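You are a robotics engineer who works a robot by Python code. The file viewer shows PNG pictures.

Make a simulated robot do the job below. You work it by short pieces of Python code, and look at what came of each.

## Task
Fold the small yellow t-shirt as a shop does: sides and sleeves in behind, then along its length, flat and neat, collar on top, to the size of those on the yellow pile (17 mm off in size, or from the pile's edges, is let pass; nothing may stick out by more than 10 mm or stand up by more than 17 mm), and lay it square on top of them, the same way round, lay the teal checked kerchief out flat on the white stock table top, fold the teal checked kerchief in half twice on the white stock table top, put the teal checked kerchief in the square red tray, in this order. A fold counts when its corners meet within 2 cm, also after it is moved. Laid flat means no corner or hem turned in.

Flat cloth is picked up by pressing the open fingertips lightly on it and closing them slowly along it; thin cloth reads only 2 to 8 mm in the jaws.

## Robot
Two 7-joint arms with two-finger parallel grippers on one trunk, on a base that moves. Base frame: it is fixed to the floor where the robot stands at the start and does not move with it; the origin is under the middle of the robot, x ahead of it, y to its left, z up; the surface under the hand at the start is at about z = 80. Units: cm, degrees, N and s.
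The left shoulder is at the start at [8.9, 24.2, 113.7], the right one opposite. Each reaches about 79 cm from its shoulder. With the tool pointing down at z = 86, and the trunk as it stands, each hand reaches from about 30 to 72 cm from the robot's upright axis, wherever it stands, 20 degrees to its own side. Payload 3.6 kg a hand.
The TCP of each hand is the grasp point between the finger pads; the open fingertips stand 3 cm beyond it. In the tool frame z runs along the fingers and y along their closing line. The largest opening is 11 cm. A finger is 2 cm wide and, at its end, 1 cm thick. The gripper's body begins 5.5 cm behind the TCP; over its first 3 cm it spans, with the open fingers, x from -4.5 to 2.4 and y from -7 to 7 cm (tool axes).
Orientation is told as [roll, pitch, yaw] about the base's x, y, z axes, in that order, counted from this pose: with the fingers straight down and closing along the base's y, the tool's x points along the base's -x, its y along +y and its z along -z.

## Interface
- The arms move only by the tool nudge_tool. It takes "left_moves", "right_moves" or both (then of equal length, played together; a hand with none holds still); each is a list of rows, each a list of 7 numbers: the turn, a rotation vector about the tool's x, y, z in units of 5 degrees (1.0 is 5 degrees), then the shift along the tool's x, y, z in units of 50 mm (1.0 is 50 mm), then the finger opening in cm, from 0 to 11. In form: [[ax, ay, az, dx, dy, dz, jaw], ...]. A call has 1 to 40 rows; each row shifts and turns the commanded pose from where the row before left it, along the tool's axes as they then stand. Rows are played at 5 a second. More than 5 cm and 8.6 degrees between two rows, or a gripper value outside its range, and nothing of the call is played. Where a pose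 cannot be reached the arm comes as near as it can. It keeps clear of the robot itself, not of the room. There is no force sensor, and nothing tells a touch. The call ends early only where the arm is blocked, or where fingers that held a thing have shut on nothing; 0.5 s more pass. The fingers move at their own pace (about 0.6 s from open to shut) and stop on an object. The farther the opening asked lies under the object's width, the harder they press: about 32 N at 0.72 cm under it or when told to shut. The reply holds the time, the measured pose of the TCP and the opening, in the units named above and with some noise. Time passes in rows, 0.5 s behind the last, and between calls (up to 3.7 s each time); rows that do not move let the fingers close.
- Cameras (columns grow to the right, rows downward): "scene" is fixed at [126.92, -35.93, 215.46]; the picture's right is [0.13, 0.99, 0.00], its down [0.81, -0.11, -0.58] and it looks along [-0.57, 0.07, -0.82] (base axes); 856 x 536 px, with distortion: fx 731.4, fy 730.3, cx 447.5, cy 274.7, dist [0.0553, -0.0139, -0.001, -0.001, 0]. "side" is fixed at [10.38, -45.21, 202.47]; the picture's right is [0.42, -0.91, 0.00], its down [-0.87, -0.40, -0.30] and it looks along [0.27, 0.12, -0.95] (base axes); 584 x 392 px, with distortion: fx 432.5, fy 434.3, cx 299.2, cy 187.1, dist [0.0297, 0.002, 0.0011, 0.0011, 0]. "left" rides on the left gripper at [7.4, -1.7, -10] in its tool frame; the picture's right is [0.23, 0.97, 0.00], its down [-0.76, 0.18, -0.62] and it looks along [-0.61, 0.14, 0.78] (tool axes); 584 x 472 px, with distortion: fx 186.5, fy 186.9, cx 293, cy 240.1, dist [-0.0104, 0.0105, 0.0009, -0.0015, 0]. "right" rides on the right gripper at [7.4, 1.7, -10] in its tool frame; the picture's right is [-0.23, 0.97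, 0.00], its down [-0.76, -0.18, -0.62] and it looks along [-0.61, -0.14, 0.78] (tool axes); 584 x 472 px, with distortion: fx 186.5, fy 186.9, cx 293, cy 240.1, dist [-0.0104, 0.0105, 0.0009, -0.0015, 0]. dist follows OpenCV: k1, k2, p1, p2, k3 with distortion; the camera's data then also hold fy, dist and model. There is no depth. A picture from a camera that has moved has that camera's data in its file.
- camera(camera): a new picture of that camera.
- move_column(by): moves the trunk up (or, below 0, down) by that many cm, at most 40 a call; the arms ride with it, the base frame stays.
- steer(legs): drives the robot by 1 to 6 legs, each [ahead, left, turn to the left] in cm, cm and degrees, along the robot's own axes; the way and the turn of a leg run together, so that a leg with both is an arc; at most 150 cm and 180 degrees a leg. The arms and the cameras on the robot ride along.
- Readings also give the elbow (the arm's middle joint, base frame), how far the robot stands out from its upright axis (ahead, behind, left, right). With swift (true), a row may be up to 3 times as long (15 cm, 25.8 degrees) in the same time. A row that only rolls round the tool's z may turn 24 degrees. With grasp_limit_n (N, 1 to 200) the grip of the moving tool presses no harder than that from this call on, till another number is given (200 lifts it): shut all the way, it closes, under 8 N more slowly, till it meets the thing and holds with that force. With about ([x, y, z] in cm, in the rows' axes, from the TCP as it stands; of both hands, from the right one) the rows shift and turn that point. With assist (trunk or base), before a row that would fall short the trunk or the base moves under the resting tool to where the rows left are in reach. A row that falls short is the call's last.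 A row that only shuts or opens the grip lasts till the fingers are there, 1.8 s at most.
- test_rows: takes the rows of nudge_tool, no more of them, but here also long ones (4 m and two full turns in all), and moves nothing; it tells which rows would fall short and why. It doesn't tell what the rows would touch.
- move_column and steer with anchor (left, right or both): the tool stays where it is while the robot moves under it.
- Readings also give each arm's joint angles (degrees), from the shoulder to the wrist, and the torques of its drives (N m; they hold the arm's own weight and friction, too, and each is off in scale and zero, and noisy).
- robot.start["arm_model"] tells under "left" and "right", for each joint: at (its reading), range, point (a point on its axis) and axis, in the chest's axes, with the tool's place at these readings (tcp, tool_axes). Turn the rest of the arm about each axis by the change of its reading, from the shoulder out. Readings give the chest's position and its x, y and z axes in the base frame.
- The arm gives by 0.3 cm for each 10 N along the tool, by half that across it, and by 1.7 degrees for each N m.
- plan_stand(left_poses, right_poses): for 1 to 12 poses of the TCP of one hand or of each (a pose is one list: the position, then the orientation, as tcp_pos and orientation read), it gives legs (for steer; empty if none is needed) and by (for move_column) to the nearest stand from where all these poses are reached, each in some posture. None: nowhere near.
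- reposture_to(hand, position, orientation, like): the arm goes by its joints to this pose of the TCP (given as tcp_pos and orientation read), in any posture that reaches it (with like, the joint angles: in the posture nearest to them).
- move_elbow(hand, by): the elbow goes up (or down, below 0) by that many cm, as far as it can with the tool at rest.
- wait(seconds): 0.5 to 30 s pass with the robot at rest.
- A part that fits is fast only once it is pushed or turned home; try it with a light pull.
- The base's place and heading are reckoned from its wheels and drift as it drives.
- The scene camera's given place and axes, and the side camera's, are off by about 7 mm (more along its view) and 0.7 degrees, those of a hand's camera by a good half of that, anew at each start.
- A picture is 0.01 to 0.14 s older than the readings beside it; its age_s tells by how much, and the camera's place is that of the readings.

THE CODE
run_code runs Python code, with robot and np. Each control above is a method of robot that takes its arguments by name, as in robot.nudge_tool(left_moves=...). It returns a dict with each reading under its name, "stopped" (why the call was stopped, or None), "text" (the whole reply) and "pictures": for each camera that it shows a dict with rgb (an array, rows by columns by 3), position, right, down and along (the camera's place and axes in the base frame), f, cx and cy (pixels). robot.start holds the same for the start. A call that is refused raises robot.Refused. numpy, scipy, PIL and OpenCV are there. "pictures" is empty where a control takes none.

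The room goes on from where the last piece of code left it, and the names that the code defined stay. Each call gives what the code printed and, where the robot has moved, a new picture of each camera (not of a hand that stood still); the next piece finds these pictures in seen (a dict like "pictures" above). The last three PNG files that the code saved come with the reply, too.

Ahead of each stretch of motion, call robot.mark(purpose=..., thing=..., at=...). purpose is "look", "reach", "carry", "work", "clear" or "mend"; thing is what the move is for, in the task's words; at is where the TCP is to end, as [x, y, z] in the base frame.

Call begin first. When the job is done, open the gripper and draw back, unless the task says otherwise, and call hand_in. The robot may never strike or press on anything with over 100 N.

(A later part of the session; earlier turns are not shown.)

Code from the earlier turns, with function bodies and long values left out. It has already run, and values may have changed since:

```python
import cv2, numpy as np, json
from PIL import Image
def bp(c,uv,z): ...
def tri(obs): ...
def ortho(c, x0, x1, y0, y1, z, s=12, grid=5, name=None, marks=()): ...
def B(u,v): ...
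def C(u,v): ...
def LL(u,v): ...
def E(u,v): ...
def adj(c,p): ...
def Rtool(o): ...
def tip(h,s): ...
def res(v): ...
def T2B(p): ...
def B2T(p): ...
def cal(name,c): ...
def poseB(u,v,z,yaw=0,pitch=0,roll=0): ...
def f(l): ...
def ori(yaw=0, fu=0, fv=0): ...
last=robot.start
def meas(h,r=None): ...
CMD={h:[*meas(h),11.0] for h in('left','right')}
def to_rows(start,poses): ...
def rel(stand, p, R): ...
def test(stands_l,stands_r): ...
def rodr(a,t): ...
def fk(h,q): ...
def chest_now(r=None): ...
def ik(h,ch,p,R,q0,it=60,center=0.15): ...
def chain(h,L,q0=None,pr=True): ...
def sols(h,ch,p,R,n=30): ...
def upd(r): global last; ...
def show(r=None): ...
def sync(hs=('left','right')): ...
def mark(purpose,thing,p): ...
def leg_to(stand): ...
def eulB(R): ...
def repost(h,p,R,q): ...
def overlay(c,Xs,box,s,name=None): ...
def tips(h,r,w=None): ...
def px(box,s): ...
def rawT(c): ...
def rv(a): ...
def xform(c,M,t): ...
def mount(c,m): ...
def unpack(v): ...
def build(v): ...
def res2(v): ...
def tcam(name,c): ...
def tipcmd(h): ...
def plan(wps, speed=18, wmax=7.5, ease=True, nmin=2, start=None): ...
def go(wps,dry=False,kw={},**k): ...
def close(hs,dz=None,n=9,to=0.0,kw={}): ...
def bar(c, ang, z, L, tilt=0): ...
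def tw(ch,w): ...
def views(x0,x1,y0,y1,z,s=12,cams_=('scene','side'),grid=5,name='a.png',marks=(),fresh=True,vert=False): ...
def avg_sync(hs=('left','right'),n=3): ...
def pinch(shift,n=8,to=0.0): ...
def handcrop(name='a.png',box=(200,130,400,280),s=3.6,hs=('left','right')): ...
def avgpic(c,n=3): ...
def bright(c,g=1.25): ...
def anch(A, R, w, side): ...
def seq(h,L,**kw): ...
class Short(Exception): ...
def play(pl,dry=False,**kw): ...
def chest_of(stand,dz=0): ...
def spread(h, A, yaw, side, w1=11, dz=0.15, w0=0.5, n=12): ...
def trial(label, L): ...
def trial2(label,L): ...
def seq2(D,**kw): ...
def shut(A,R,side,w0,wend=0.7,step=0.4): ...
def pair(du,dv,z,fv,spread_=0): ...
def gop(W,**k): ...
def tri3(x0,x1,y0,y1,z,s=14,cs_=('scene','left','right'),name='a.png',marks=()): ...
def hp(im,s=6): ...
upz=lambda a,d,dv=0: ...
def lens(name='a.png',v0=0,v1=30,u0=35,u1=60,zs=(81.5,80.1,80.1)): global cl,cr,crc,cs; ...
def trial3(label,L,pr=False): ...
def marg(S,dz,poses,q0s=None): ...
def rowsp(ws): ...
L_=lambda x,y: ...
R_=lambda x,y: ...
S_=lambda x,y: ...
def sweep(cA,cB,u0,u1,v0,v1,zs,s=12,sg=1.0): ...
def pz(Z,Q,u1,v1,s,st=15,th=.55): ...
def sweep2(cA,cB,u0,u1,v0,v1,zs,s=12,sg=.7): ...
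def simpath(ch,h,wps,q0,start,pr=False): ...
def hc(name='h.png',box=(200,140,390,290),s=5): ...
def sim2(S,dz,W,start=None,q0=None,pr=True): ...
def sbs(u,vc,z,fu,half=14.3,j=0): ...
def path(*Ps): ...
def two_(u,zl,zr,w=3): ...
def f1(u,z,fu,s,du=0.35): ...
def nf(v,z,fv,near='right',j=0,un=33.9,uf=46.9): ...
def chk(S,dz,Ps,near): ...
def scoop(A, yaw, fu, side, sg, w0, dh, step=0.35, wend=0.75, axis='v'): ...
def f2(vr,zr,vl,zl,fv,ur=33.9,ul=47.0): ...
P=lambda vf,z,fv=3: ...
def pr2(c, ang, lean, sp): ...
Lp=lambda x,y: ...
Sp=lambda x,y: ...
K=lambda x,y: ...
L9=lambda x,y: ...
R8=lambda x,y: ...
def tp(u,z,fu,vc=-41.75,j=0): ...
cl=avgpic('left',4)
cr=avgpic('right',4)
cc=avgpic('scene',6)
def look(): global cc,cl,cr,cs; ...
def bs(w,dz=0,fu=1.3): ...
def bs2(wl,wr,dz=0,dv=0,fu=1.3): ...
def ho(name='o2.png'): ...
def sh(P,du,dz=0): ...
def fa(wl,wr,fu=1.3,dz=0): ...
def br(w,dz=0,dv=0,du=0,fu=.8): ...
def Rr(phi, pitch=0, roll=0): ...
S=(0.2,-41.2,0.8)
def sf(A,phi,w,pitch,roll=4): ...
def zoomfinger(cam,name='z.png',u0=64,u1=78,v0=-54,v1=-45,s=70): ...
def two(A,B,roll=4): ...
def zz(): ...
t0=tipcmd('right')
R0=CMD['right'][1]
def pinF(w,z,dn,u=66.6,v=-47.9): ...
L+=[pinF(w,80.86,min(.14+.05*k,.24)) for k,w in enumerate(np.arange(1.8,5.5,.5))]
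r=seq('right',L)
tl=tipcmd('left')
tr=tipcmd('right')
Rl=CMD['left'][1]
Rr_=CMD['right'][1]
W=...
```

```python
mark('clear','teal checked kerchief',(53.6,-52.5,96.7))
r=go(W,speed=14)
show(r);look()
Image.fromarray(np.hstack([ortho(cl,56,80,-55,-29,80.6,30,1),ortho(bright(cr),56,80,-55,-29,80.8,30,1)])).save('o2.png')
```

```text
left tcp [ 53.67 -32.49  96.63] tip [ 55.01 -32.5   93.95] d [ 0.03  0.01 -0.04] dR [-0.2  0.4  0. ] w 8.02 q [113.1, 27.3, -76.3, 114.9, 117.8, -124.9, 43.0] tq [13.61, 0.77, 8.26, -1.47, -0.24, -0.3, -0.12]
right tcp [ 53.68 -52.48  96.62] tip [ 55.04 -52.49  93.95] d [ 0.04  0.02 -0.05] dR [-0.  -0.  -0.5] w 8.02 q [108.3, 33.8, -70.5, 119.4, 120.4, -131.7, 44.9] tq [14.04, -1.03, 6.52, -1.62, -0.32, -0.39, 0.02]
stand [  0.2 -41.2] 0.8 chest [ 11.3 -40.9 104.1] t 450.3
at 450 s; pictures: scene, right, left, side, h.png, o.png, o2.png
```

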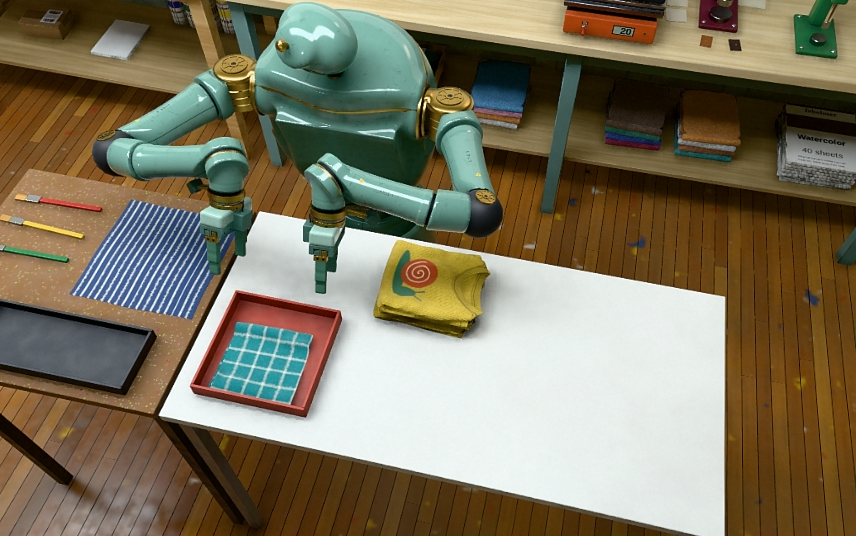

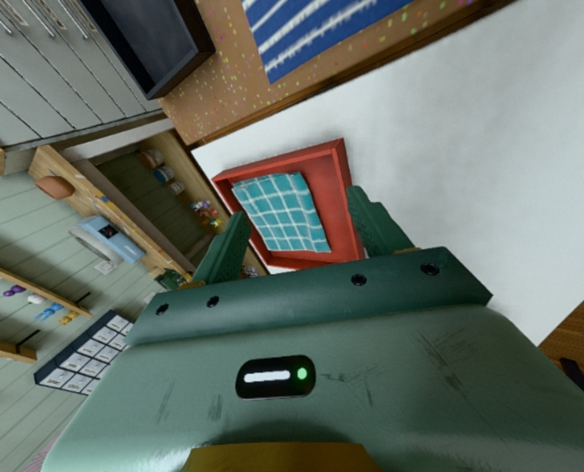

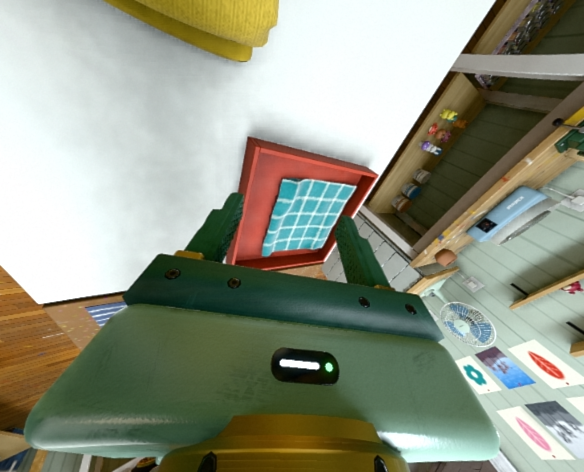

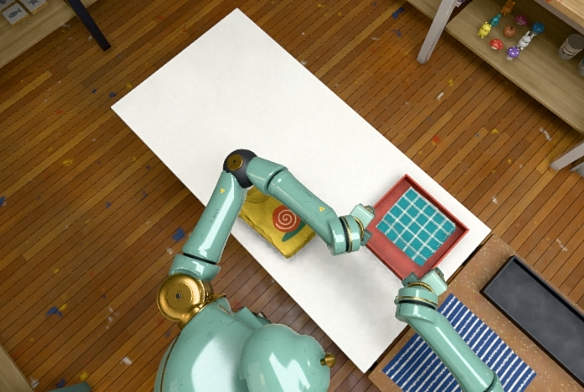

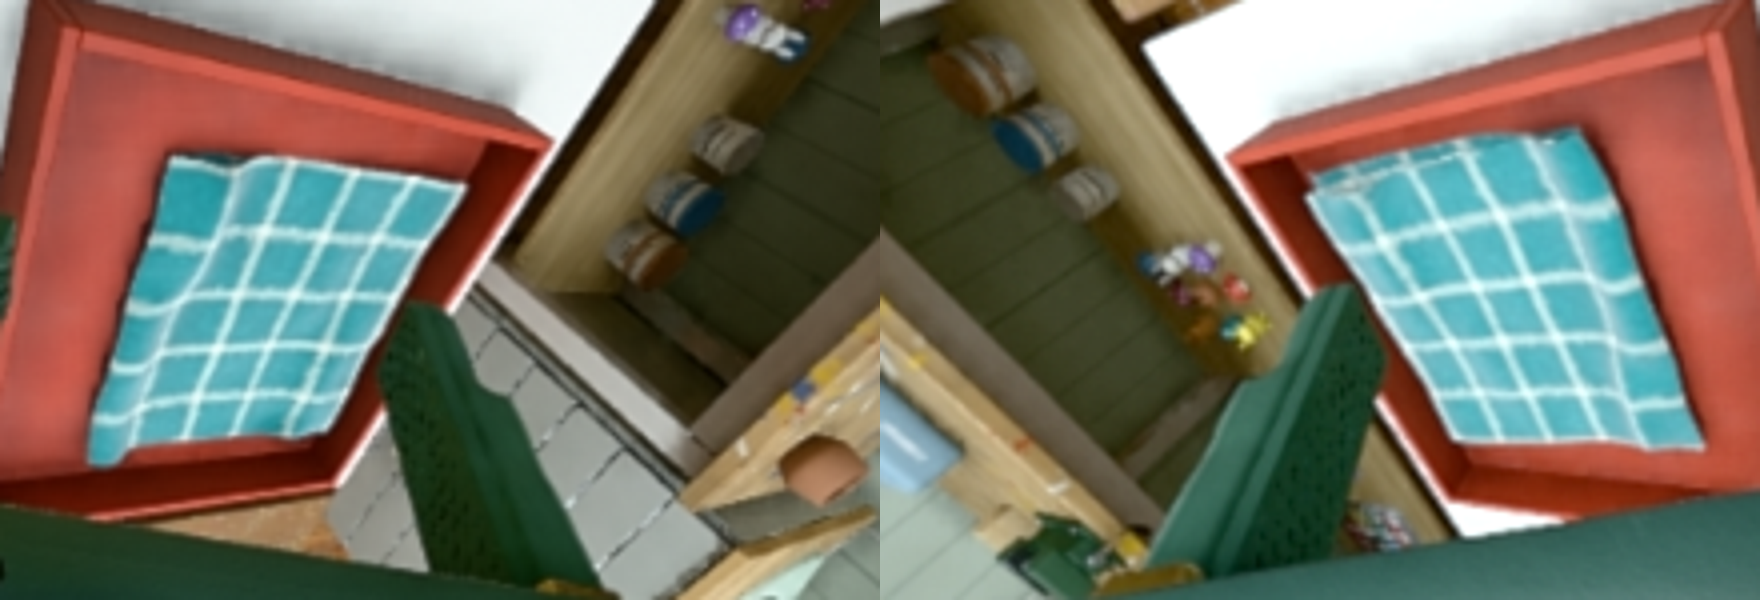

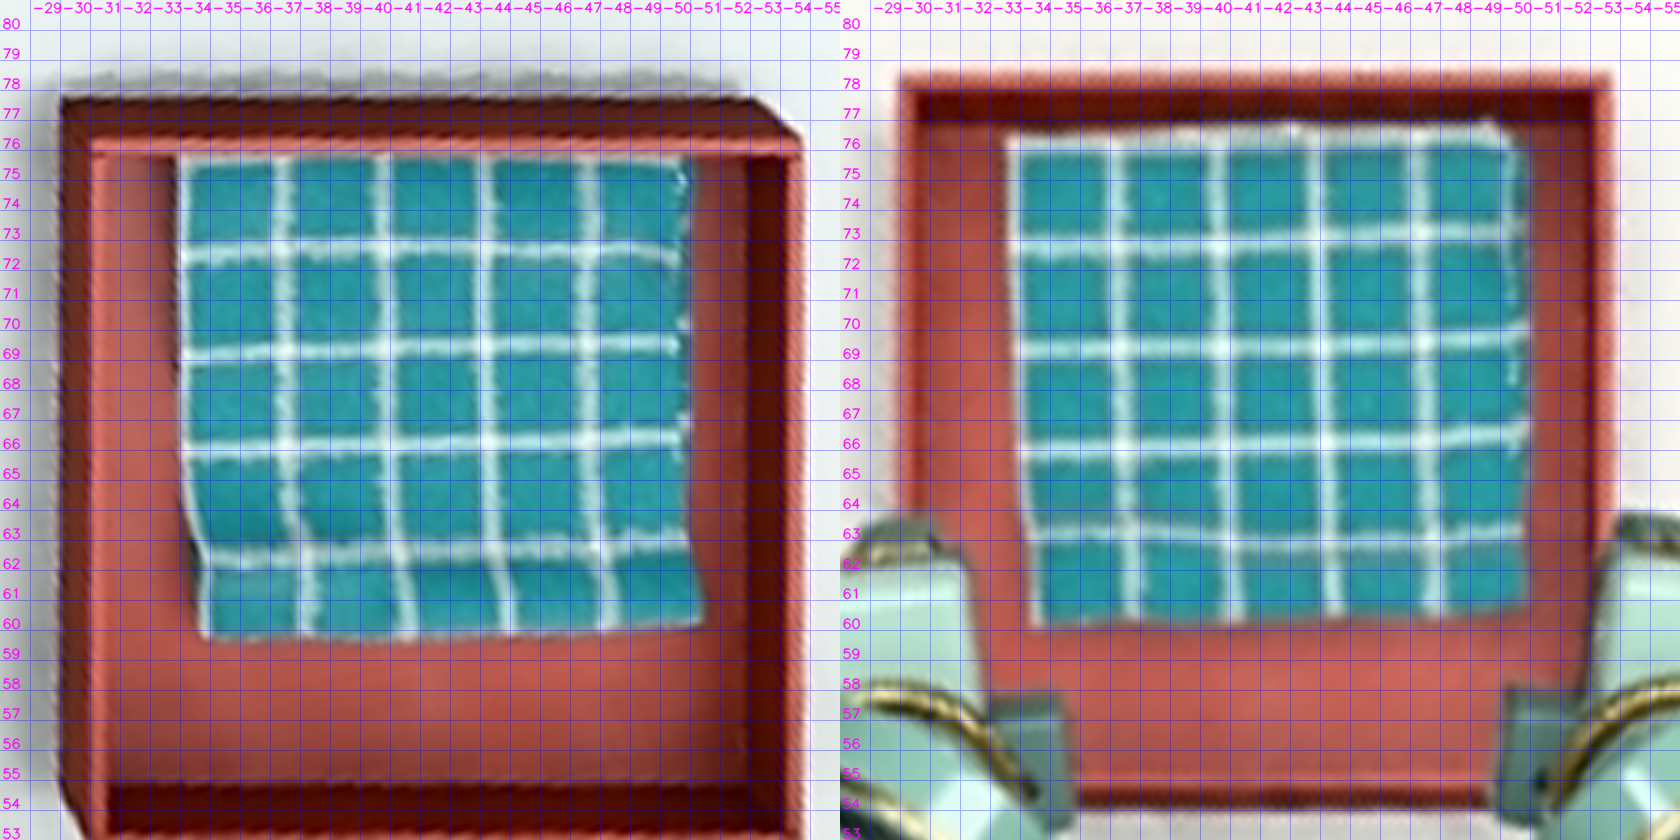

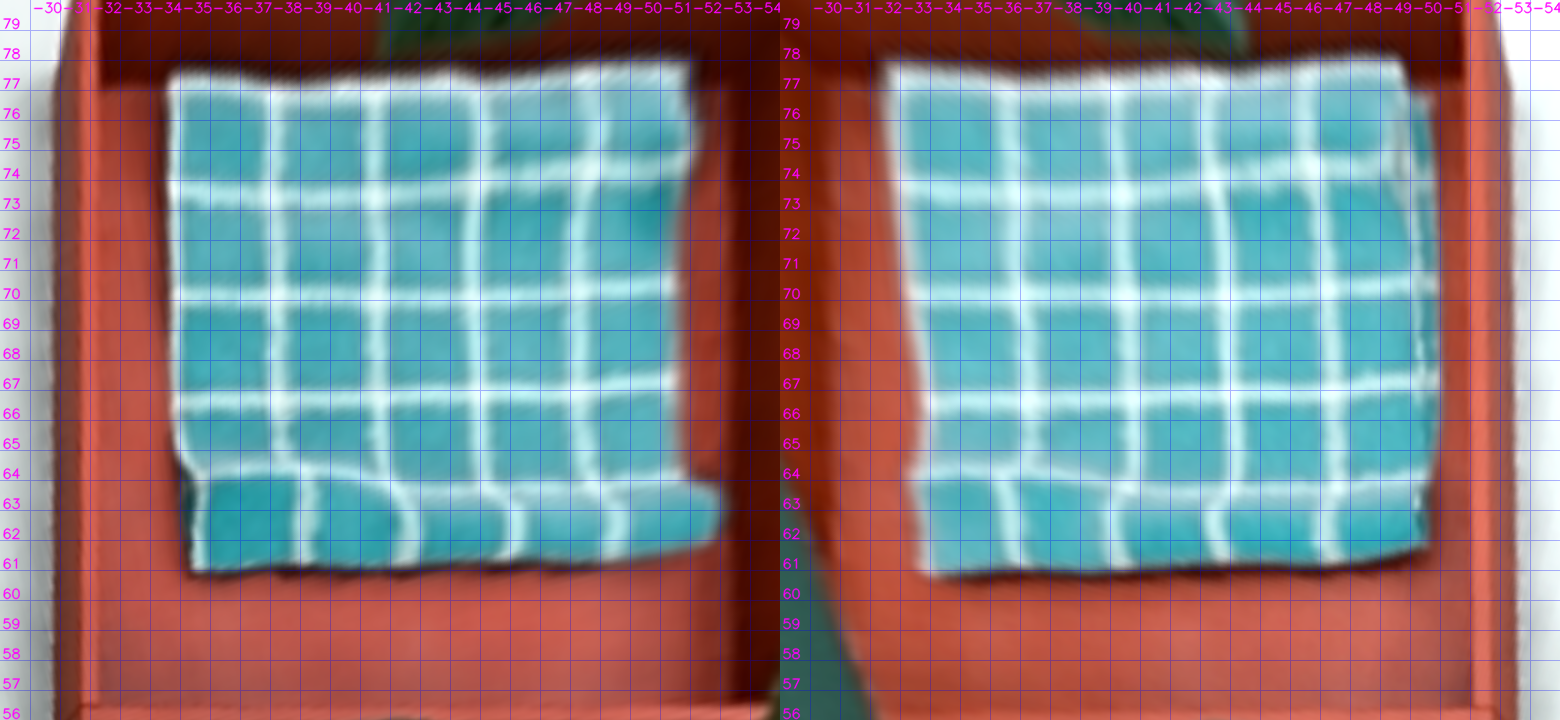

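```python
s0=robot.start['pictures']['scene']['rgb'];s1=cc['rgb']
box=(355,220,515,350)
a=np.hstack([np.array(Image.fromarray(s).crop(box).resize((800,650),Image.BICUBIC)) for s in (s0,s1)])
Image.fromarray(a).save('pile.png')
Image.fromarray(np.hstack([s0,s1])).save('room.png')
c0=dict(cc);c0['rgb']=s0
Image.fromarray(np.hstack([ortho(c0,29,58,-29,5,85.2,24,1),ortho(cc,29,58,-29,5,86.7,24,1)])).save('pileo.png')
```

```text
at 450 s; pictures: pile.png, room.png, pileo.png
```

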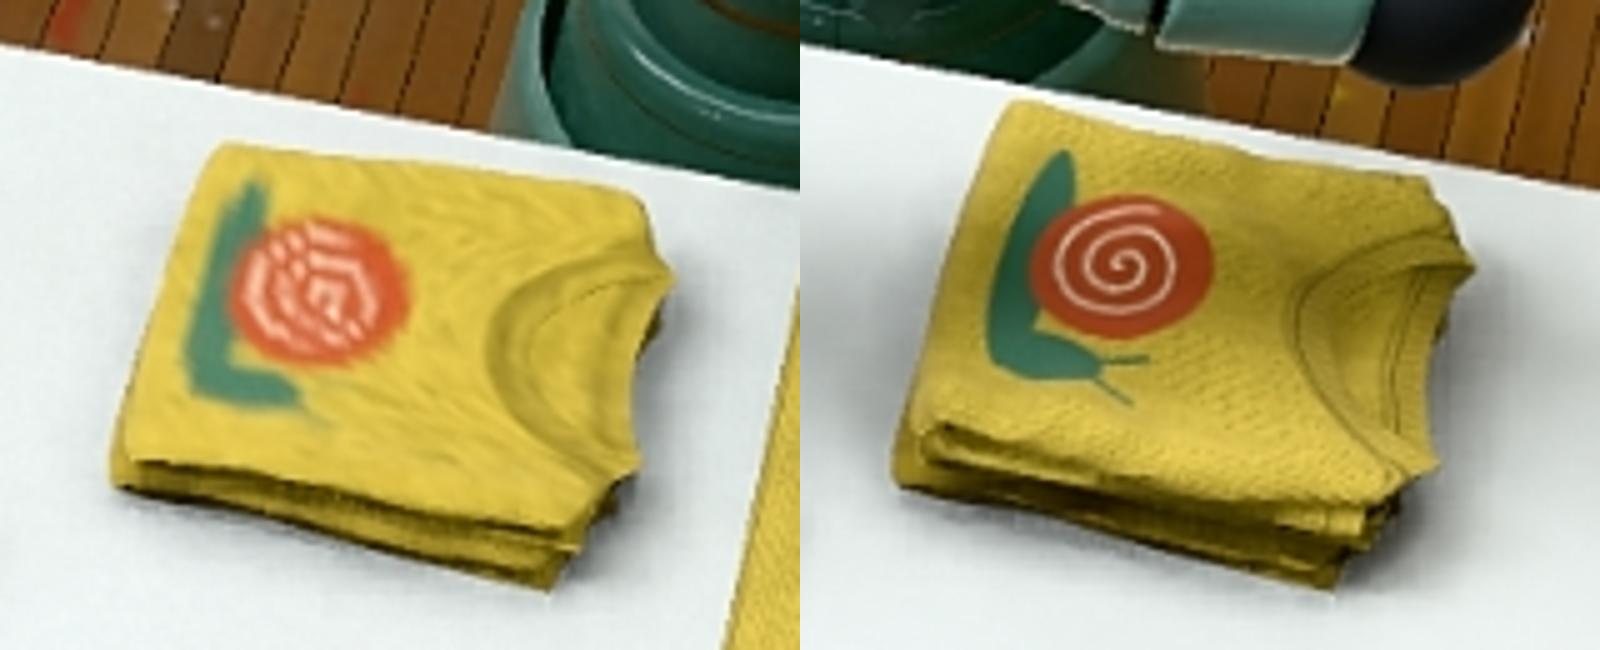

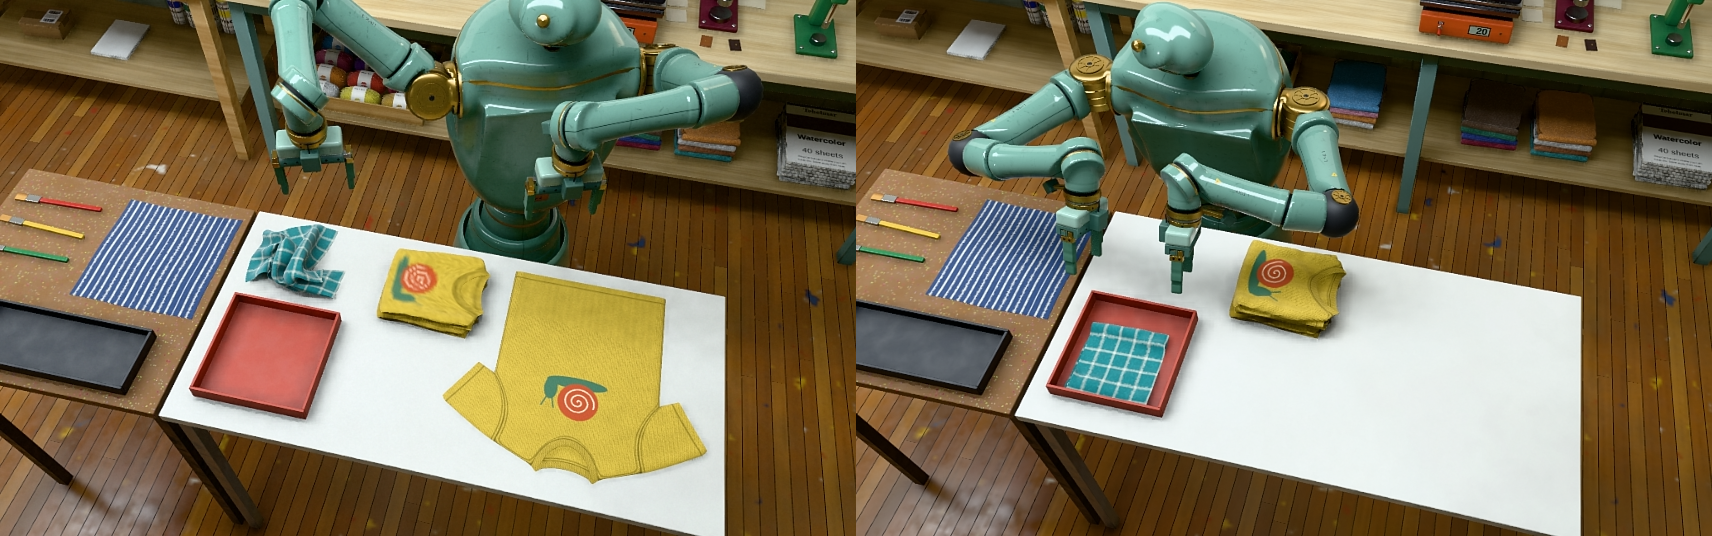

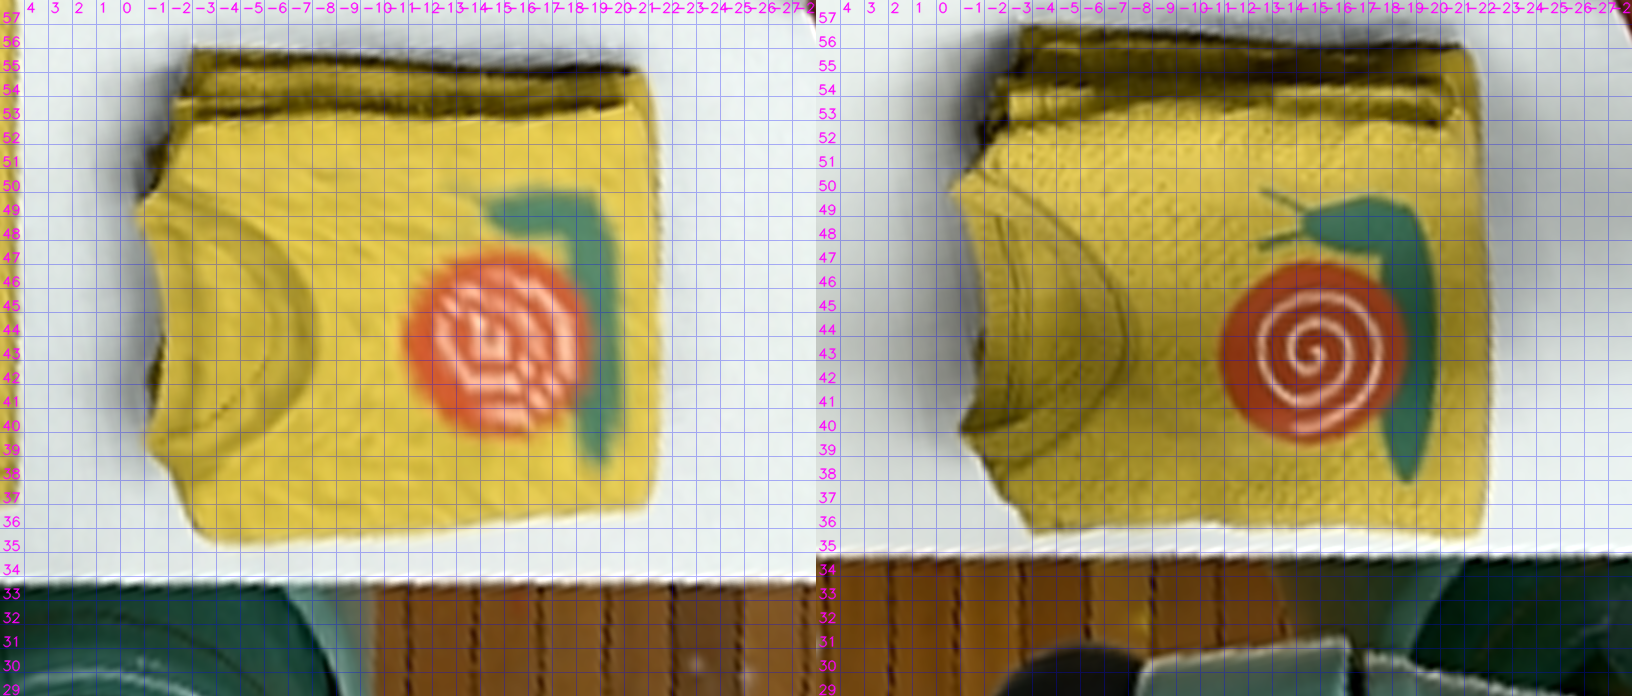

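Request:
hand_in()

```text
Handed in.
```

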